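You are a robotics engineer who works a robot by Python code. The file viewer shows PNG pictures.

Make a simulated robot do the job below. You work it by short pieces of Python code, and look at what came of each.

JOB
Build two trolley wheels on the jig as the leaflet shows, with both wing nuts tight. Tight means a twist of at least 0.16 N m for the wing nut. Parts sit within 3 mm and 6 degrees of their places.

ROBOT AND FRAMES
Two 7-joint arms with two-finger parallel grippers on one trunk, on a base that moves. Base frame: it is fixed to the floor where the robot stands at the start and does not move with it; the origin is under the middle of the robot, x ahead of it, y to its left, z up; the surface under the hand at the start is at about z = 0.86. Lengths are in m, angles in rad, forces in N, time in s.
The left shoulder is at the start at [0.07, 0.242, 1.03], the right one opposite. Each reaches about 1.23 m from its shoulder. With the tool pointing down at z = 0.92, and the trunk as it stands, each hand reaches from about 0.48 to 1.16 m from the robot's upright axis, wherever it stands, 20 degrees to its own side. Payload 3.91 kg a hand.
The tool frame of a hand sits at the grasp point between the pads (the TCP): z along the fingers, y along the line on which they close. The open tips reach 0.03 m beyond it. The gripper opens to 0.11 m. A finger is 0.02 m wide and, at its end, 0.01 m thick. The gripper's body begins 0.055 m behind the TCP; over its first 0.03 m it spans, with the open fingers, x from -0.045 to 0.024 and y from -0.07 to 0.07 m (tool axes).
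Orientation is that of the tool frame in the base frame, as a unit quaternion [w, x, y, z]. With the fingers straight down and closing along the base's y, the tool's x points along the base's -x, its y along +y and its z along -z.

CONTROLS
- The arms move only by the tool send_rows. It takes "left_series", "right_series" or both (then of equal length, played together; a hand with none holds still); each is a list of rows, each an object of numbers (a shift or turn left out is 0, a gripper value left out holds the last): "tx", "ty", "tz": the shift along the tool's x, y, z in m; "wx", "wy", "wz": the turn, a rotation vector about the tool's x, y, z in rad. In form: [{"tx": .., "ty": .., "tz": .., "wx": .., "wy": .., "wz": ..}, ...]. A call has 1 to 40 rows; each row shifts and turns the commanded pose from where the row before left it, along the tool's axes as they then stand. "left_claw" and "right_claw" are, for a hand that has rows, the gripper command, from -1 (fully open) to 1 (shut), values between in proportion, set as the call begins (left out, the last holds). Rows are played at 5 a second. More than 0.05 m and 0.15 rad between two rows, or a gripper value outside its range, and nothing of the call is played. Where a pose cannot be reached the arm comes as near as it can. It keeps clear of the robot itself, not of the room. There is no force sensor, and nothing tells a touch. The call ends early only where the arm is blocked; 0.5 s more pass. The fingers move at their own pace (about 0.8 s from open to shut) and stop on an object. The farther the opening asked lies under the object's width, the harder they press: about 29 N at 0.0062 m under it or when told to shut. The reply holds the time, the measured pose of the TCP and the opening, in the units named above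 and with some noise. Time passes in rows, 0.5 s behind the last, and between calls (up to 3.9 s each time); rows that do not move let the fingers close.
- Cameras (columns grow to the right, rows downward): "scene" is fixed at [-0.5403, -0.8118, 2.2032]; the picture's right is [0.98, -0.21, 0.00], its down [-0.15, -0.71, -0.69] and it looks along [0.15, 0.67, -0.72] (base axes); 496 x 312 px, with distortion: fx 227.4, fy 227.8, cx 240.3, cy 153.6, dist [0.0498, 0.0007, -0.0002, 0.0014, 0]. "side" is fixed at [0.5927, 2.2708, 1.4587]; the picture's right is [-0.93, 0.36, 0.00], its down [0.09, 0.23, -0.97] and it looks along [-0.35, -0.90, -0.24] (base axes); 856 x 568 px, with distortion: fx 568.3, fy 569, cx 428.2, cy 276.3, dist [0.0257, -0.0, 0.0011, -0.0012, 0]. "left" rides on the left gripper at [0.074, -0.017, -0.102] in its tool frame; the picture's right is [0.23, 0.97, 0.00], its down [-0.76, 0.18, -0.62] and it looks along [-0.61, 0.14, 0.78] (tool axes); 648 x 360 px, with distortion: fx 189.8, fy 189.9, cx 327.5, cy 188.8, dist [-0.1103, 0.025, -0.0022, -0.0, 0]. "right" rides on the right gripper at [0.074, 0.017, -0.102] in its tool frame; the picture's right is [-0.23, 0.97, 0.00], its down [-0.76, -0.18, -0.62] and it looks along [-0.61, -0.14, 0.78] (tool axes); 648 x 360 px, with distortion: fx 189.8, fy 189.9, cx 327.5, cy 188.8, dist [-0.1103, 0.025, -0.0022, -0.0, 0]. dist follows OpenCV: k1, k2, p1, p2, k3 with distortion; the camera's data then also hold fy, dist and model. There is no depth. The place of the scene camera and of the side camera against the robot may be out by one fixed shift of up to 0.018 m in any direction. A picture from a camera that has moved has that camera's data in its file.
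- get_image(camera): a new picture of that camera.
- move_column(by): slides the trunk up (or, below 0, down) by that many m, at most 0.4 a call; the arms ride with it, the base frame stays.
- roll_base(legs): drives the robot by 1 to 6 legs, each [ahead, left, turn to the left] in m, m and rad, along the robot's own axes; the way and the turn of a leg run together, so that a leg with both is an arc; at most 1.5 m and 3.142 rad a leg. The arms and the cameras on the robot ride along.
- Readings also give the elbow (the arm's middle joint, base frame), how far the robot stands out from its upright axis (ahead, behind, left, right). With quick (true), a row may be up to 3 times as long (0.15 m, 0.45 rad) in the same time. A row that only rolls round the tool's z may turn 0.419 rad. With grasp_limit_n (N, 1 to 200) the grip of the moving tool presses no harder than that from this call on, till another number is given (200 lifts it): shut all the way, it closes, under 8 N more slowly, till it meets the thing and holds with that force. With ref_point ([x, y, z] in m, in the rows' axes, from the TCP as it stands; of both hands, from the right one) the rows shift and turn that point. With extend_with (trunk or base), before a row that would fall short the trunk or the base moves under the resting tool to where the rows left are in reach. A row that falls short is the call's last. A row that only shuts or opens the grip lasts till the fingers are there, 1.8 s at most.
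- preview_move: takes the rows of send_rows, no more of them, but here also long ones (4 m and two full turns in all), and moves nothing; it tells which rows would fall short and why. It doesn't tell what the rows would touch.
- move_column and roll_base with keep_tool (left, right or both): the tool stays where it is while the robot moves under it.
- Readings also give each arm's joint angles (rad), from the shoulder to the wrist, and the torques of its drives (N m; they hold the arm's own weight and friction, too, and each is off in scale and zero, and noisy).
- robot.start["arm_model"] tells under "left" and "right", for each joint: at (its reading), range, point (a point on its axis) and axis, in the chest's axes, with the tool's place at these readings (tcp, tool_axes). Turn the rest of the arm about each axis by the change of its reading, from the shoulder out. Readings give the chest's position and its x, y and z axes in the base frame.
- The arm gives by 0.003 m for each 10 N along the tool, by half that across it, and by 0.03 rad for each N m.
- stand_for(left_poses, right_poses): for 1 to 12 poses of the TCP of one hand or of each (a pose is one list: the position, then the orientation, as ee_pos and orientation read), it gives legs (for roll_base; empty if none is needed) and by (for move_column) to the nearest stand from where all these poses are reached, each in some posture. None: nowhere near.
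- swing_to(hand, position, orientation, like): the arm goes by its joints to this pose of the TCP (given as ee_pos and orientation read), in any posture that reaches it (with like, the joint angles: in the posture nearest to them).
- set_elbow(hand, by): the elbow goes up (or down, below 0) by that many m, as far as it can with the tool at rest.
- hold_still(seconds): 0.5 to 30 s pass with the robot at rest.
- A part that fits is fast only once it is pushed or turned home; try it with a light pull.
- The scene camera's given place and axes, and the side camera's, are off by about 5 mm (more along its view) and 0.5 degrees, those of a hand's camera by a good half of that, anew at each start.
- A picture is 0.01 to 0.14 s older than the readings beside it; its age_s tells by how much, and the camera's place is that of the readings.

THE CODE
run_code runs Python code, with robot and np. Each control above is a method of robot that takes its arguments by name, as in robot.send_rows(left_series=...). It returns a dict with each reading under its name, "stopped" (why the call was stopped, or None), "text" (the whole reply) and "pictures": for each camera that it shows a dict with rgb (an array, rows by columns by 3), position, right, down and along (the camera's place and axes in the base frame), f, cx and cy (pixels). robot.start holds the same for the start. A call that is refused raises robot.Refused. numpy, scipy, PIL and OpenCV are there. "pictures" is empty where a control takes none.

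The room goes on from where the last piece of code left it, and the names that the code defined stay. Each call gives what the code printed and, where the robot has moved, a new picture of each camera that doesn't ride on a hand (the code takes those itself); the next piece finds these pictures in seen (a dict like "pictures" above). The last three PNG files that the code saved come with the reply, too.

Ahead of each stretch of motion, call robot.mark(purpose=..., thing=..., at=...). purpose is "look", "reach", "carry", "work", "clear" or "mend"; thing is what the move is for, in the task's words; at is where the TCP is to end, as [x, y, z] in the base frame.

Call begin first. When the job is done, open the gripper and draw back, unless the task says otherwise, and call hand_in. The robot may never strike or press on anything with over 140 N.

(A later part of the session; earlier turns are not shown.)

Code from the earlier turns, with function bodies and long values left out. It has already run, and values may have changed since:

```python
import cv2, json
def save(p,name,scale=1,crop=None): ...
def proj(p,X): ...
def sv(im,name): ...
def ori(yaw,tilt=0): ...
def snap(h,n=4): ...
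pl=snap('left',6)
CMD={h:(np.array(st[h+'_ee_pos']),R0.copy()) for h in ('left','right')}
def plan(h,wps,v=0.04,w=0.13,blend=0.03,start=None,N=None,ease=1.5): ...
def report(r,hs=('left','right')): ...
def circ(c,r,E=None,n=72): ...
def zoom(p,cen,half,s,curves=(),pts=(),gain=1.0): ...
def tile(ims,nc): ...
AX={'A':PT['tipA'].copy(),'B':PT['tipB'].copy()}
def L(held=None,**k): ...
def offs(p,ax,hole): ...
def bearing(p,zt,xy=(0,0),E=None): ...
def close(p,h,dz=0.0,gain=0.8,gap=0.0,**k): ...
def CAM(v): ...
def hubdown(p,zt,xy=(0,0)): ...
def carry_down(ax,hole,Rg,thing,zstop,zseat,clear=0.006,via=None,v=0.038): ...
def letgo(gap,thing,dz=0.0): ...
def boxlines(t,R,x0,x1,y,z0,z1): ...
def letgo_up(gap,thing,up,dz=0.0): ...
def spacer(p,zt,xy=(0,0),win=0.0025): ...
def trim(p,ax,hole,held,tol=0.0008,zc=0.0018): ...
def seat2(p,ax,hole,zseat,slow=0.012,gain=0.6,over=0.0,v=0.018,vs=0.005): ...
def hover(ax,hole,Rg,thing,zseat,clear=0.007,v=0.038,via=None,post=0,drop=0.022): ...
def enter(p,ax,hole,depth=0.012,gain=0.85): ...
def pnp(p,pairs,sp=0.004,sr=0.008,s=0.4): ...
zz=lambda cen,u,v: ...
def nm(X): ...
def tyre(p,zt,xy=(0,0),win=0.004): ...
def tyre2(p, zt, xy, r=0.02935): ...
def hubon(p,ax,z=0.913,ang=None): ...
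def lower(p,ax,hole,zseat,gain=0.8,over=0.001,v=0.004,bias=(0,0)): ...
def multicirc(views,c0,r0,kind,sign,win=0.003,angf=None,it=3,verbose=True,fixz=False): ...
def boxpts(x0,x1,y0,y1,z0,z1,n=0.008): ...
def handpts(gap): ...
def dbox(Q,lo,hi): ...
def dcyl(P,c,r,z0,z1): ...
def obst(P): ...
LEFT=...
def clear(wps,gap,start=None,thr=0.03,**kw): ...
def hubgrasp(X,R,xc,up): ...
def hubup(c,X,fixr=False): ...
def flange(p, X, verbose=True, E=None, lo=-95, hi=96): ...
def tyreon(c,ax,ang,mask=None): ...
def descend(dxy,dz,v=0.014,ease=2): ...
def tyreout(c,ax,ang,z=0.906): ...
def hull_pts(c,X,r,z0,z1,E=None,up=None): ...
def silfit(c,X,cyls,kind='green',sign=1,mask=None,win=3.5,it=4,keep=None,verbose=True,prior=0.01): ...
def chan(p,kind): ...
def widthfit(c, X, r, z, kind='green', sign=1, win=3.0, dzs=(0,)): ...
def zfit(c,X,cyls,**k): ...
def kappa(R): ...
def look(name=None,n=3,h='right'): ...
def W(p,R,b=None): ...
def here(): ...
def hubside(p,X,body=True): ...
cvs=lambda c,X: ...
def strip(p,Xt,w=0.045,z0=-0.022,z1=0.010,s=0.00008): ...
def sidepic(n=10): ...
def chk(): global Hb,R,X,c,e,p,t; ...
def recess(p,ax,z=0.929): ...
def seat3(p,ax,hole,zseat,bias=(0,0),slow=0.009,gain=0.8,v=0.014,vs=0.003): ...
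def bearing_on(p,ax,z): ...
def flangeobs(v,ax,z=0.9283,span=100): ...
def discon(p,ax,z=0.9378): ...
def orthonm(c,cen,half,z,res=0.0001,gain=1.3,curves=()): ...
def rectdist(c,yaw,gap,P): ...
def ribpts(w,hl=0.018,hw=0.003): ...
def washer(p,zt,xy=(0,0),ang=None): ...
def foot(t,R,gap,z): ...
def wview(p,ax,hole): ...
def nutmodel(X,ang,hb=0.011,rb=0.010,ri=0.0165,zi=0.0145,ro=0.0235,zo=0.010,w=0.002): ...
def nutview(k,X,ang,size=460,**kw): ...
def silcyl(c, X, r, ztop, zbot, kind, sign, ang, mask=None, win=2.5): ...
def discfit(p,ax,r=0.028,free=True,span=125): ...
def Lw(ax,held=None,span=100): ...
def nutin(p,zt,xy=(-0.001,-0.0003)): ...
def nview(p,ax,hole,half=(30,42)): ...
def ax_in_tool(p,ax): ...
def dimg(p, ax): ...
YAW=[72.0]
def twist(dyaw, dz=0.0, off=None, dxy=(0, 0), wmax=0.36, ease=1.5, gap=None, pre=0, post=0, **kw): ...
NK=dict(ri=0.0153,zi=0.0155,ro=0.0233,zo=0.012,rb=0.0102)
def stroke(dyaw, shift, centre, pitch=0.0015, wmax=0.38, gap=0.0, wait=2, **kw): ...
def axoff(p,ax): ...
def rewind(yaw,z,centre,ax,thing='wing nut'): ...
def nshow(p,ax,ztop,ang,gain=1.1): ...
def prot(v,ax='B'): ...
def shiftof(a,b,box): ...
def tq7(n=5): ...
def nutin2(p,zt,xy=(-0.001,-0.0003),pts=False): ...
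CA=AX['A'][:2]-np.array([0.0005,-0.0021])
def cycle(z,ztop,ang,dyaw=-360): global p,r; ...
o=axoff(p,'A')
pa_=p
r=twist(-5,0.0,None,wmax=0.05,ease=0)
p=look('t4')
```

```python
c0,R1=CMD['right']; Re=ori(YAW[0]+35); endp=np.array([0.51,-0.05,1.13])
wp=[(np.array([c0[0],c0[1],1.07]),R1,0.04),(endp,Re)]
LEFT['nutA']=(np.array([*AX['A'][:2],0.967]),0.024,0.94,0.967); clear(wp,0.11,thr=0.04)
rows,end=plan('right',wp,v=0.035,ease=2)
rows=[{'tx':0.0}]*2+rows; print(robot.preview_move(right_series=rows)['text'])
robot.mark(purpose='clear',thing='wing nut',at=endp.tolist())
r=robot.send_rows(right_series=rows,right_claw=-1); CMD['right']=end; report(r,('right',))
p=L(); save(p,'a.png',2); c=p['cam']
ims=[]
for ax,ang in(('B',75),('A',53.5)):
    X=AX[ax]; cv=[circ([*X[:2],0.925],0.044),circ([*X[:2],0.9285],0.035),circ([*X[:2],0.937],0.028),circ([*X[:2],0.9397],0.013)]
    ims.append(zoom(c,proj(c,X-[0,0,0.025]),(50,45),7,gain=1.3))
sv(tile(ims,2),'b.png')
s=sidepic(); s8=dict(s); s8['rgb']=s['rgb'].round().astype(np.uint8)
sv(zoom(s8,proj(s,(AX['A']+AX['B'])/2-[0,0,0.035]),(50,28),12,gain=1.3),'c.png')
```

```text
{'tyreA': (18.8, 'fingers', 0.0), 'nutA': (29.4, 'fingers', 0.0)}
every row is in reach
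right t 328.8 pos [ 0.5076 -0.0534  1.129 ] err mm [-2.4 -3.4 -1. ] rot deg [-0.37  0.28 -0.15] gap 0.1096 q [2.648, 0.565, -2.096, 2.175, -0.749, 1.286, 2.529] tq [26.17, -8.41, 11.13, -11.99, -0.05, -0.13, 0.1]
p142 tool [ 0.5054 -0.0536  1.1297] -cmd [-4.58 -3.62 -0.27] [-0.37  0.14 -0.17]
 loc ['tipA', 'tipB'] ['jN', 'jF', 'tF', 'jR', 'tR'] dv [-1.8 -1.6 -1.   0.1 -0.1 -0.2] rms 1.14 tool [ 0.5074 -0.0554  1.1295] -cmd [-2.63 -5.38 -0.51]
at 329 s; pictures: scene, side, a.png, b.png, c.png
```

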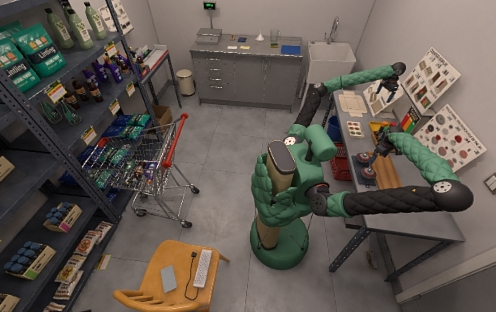

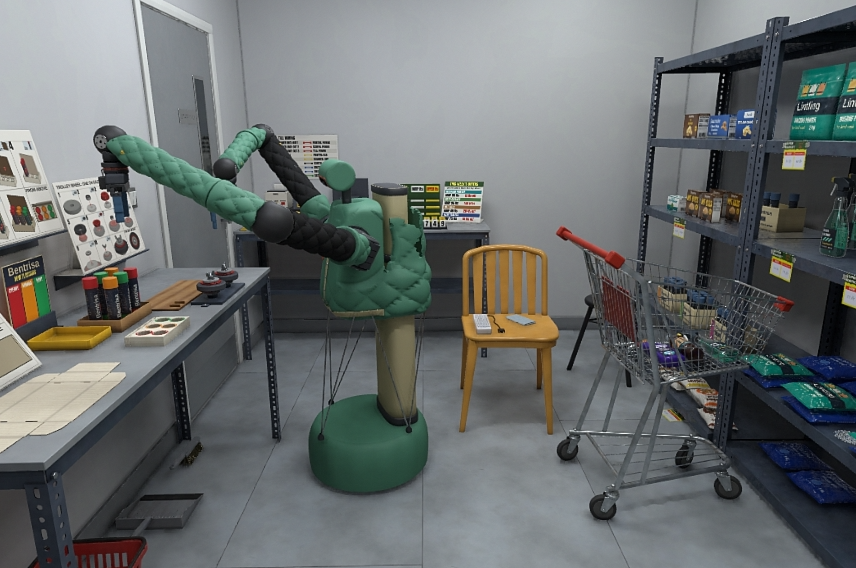

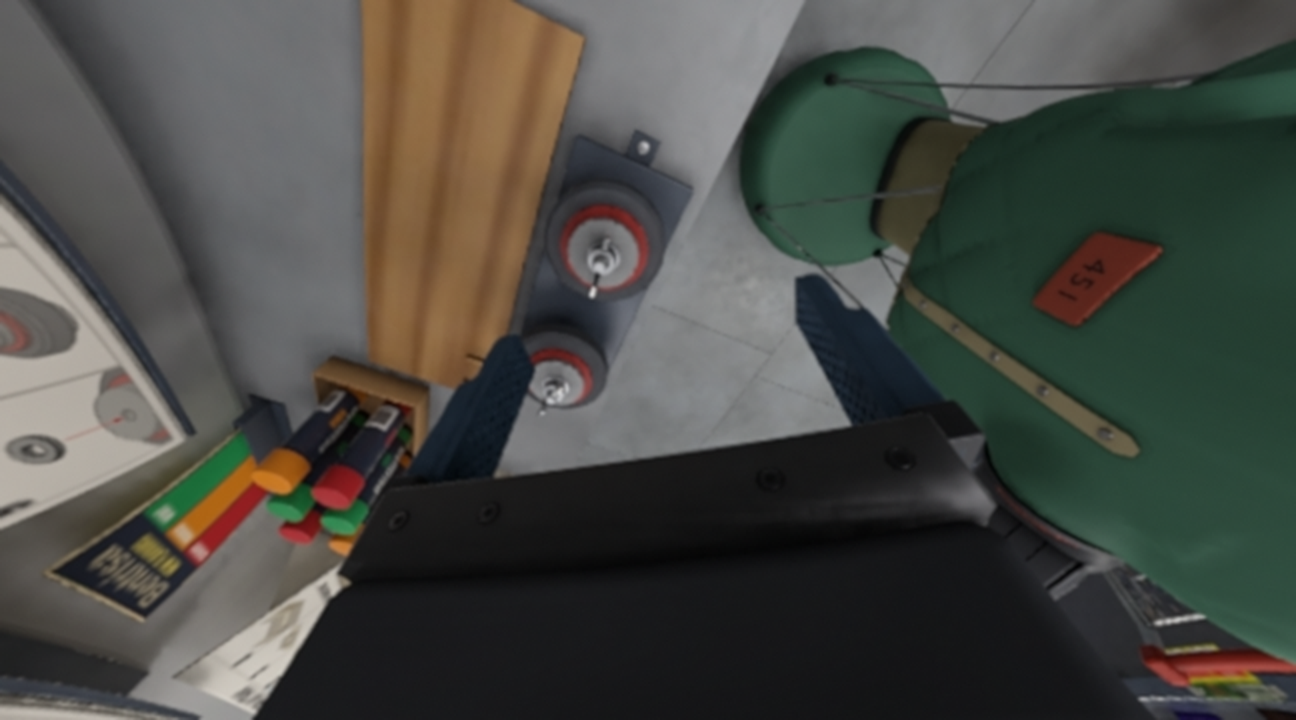

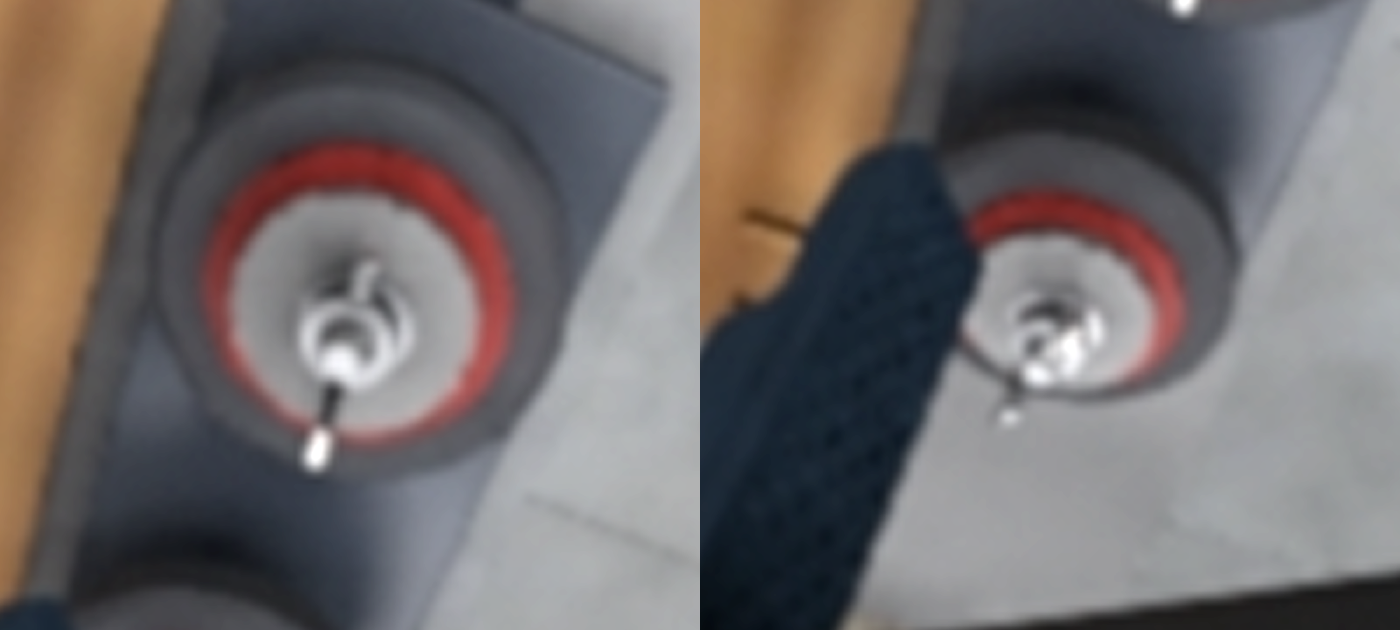

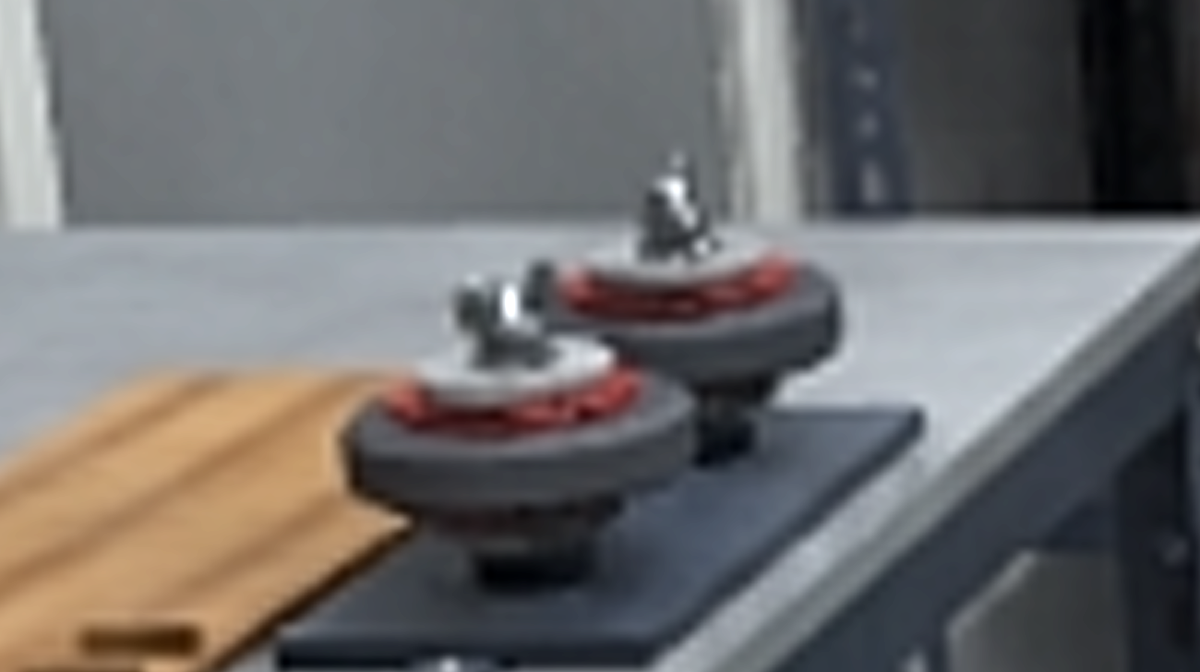

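```python
sv(tile([nutview(c,np.array([*AX['B'][:2],0.9508]),np.radians(75),size=560,**NK),nutview(c,np.array([*AX['A'][:2],0.9508]),np.radians(53.5),size=560,**NK)],2),'a.png')
s0=robot.start['pictures']['side']['rgb']; s1=s8['rgb']
d=np.abs(cv2.GaussianBlur(s0.astype(np.float32),(0,0),1.2)*(s1.mean()/s0.mean())-cv2.GaussianBlur(s1.astype(np.float32),(0,0),1.2)).max(2)
sv(np.vstack([np.hstack([s0,s1]),np.hstack([np.clip(np.repeat(d[...,None],3,2)*4,0,255).astype(np.uint8),np.zeros_like(s1)])]),'b.png')
pl_=snap('left'); sv(np.hstack([cv2.resize(x,None,fx=1.2,fy=1.2) for x in(robot.start['pictures']['left']['rgb'] if 'left' in robot.start['pictures'] else pl['rgb'],pl_['rgb'])]),'c.png')
```

```text
at 329 s; pictures: a.png, b.png, c.png
```

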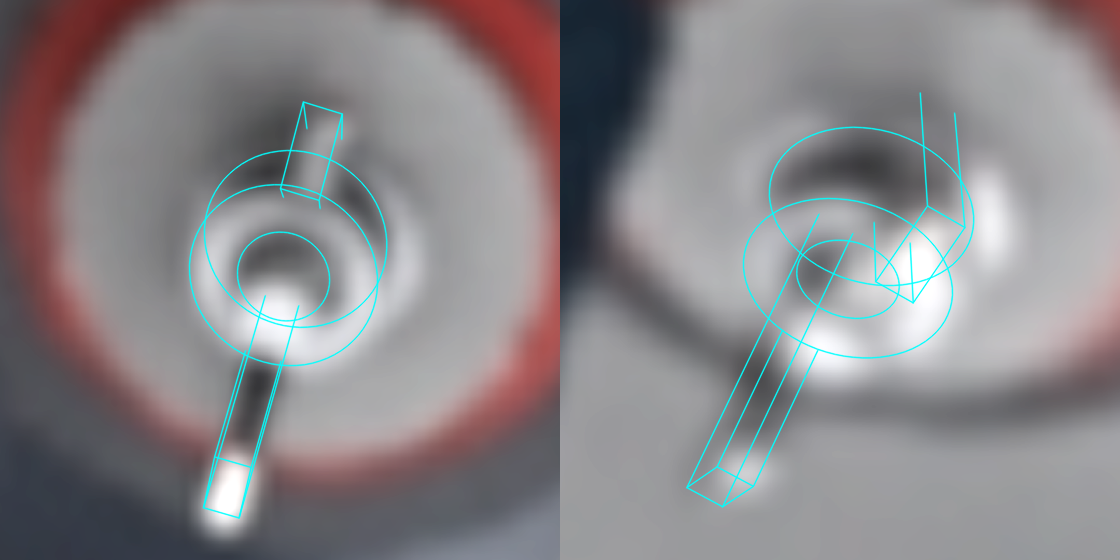

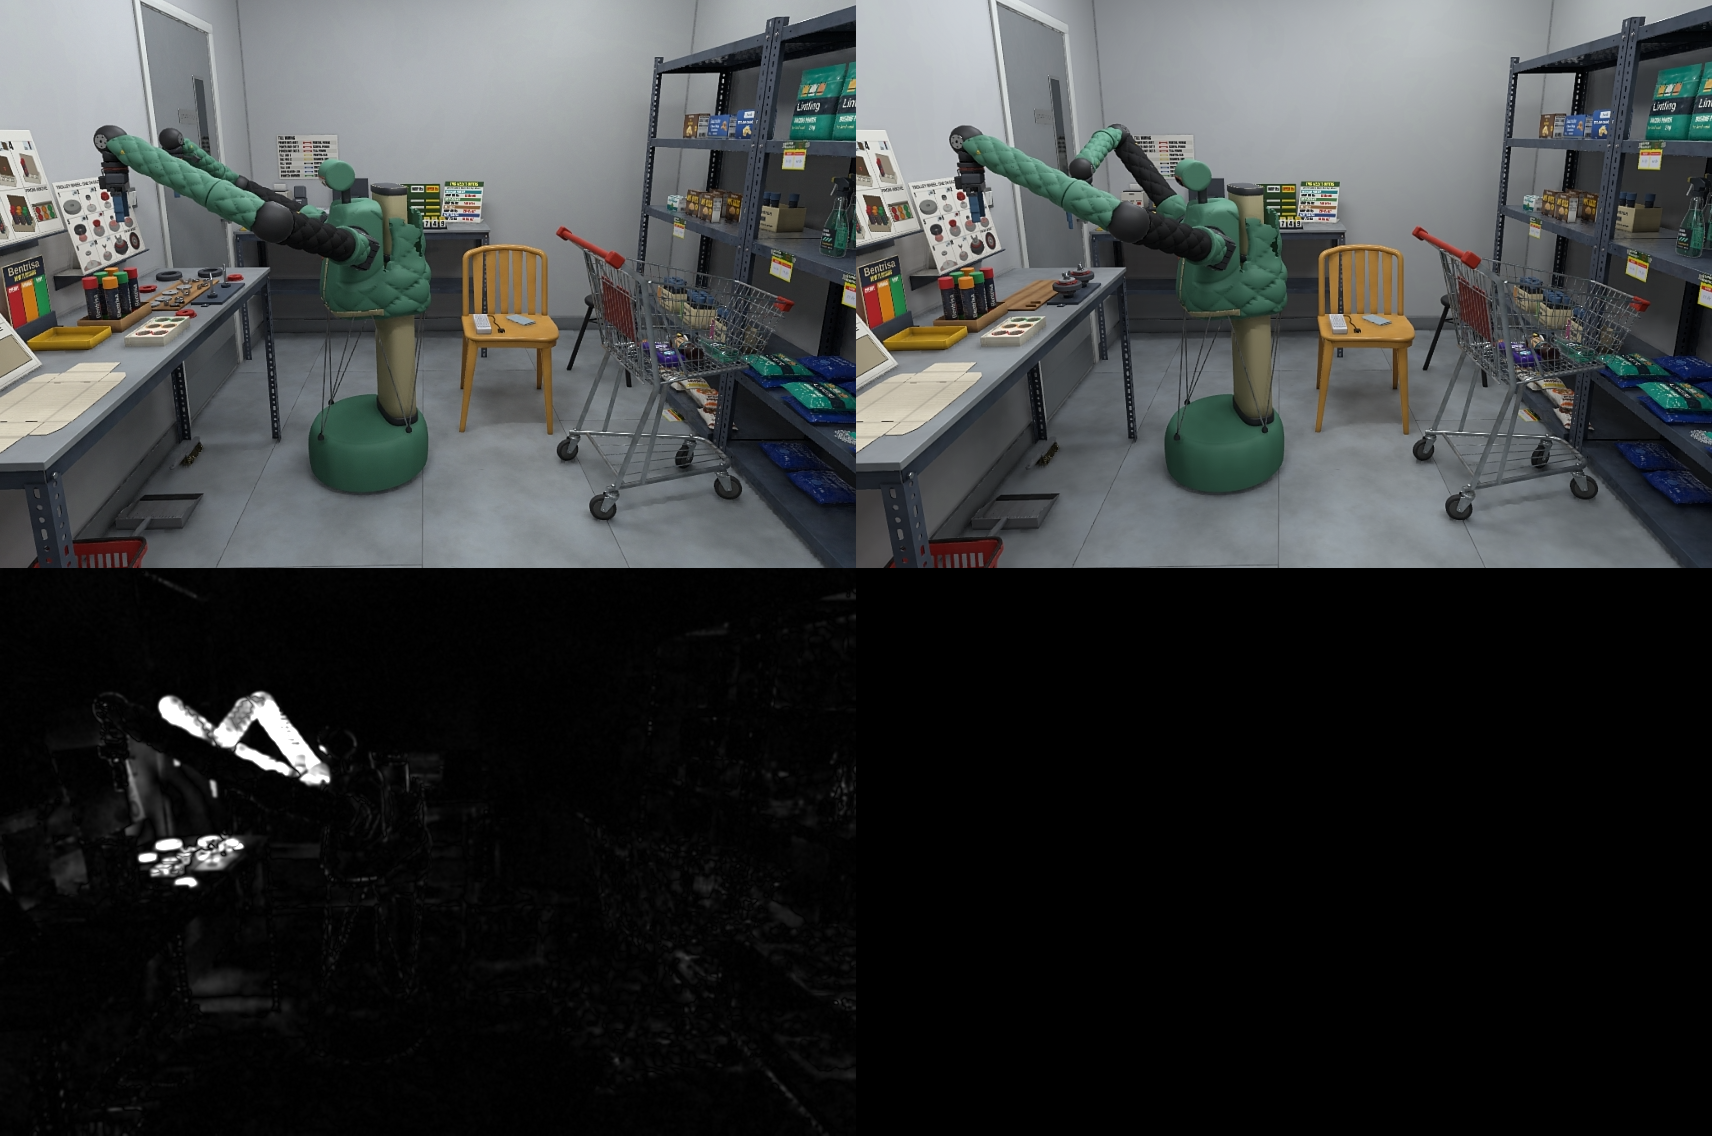

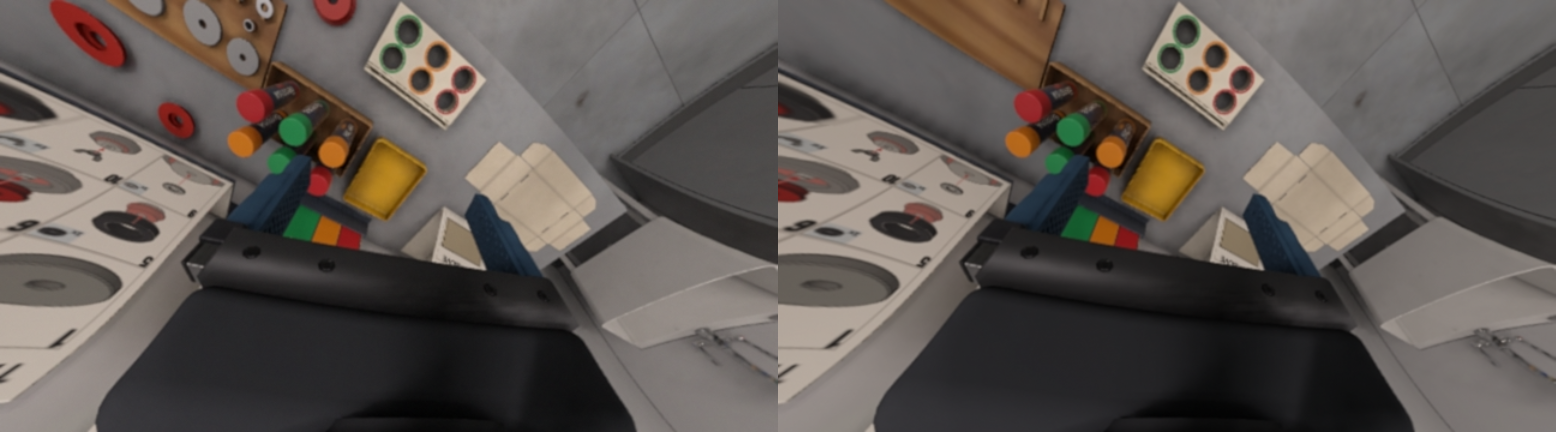

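Request:
hand_in()

```text
Handed in.
```

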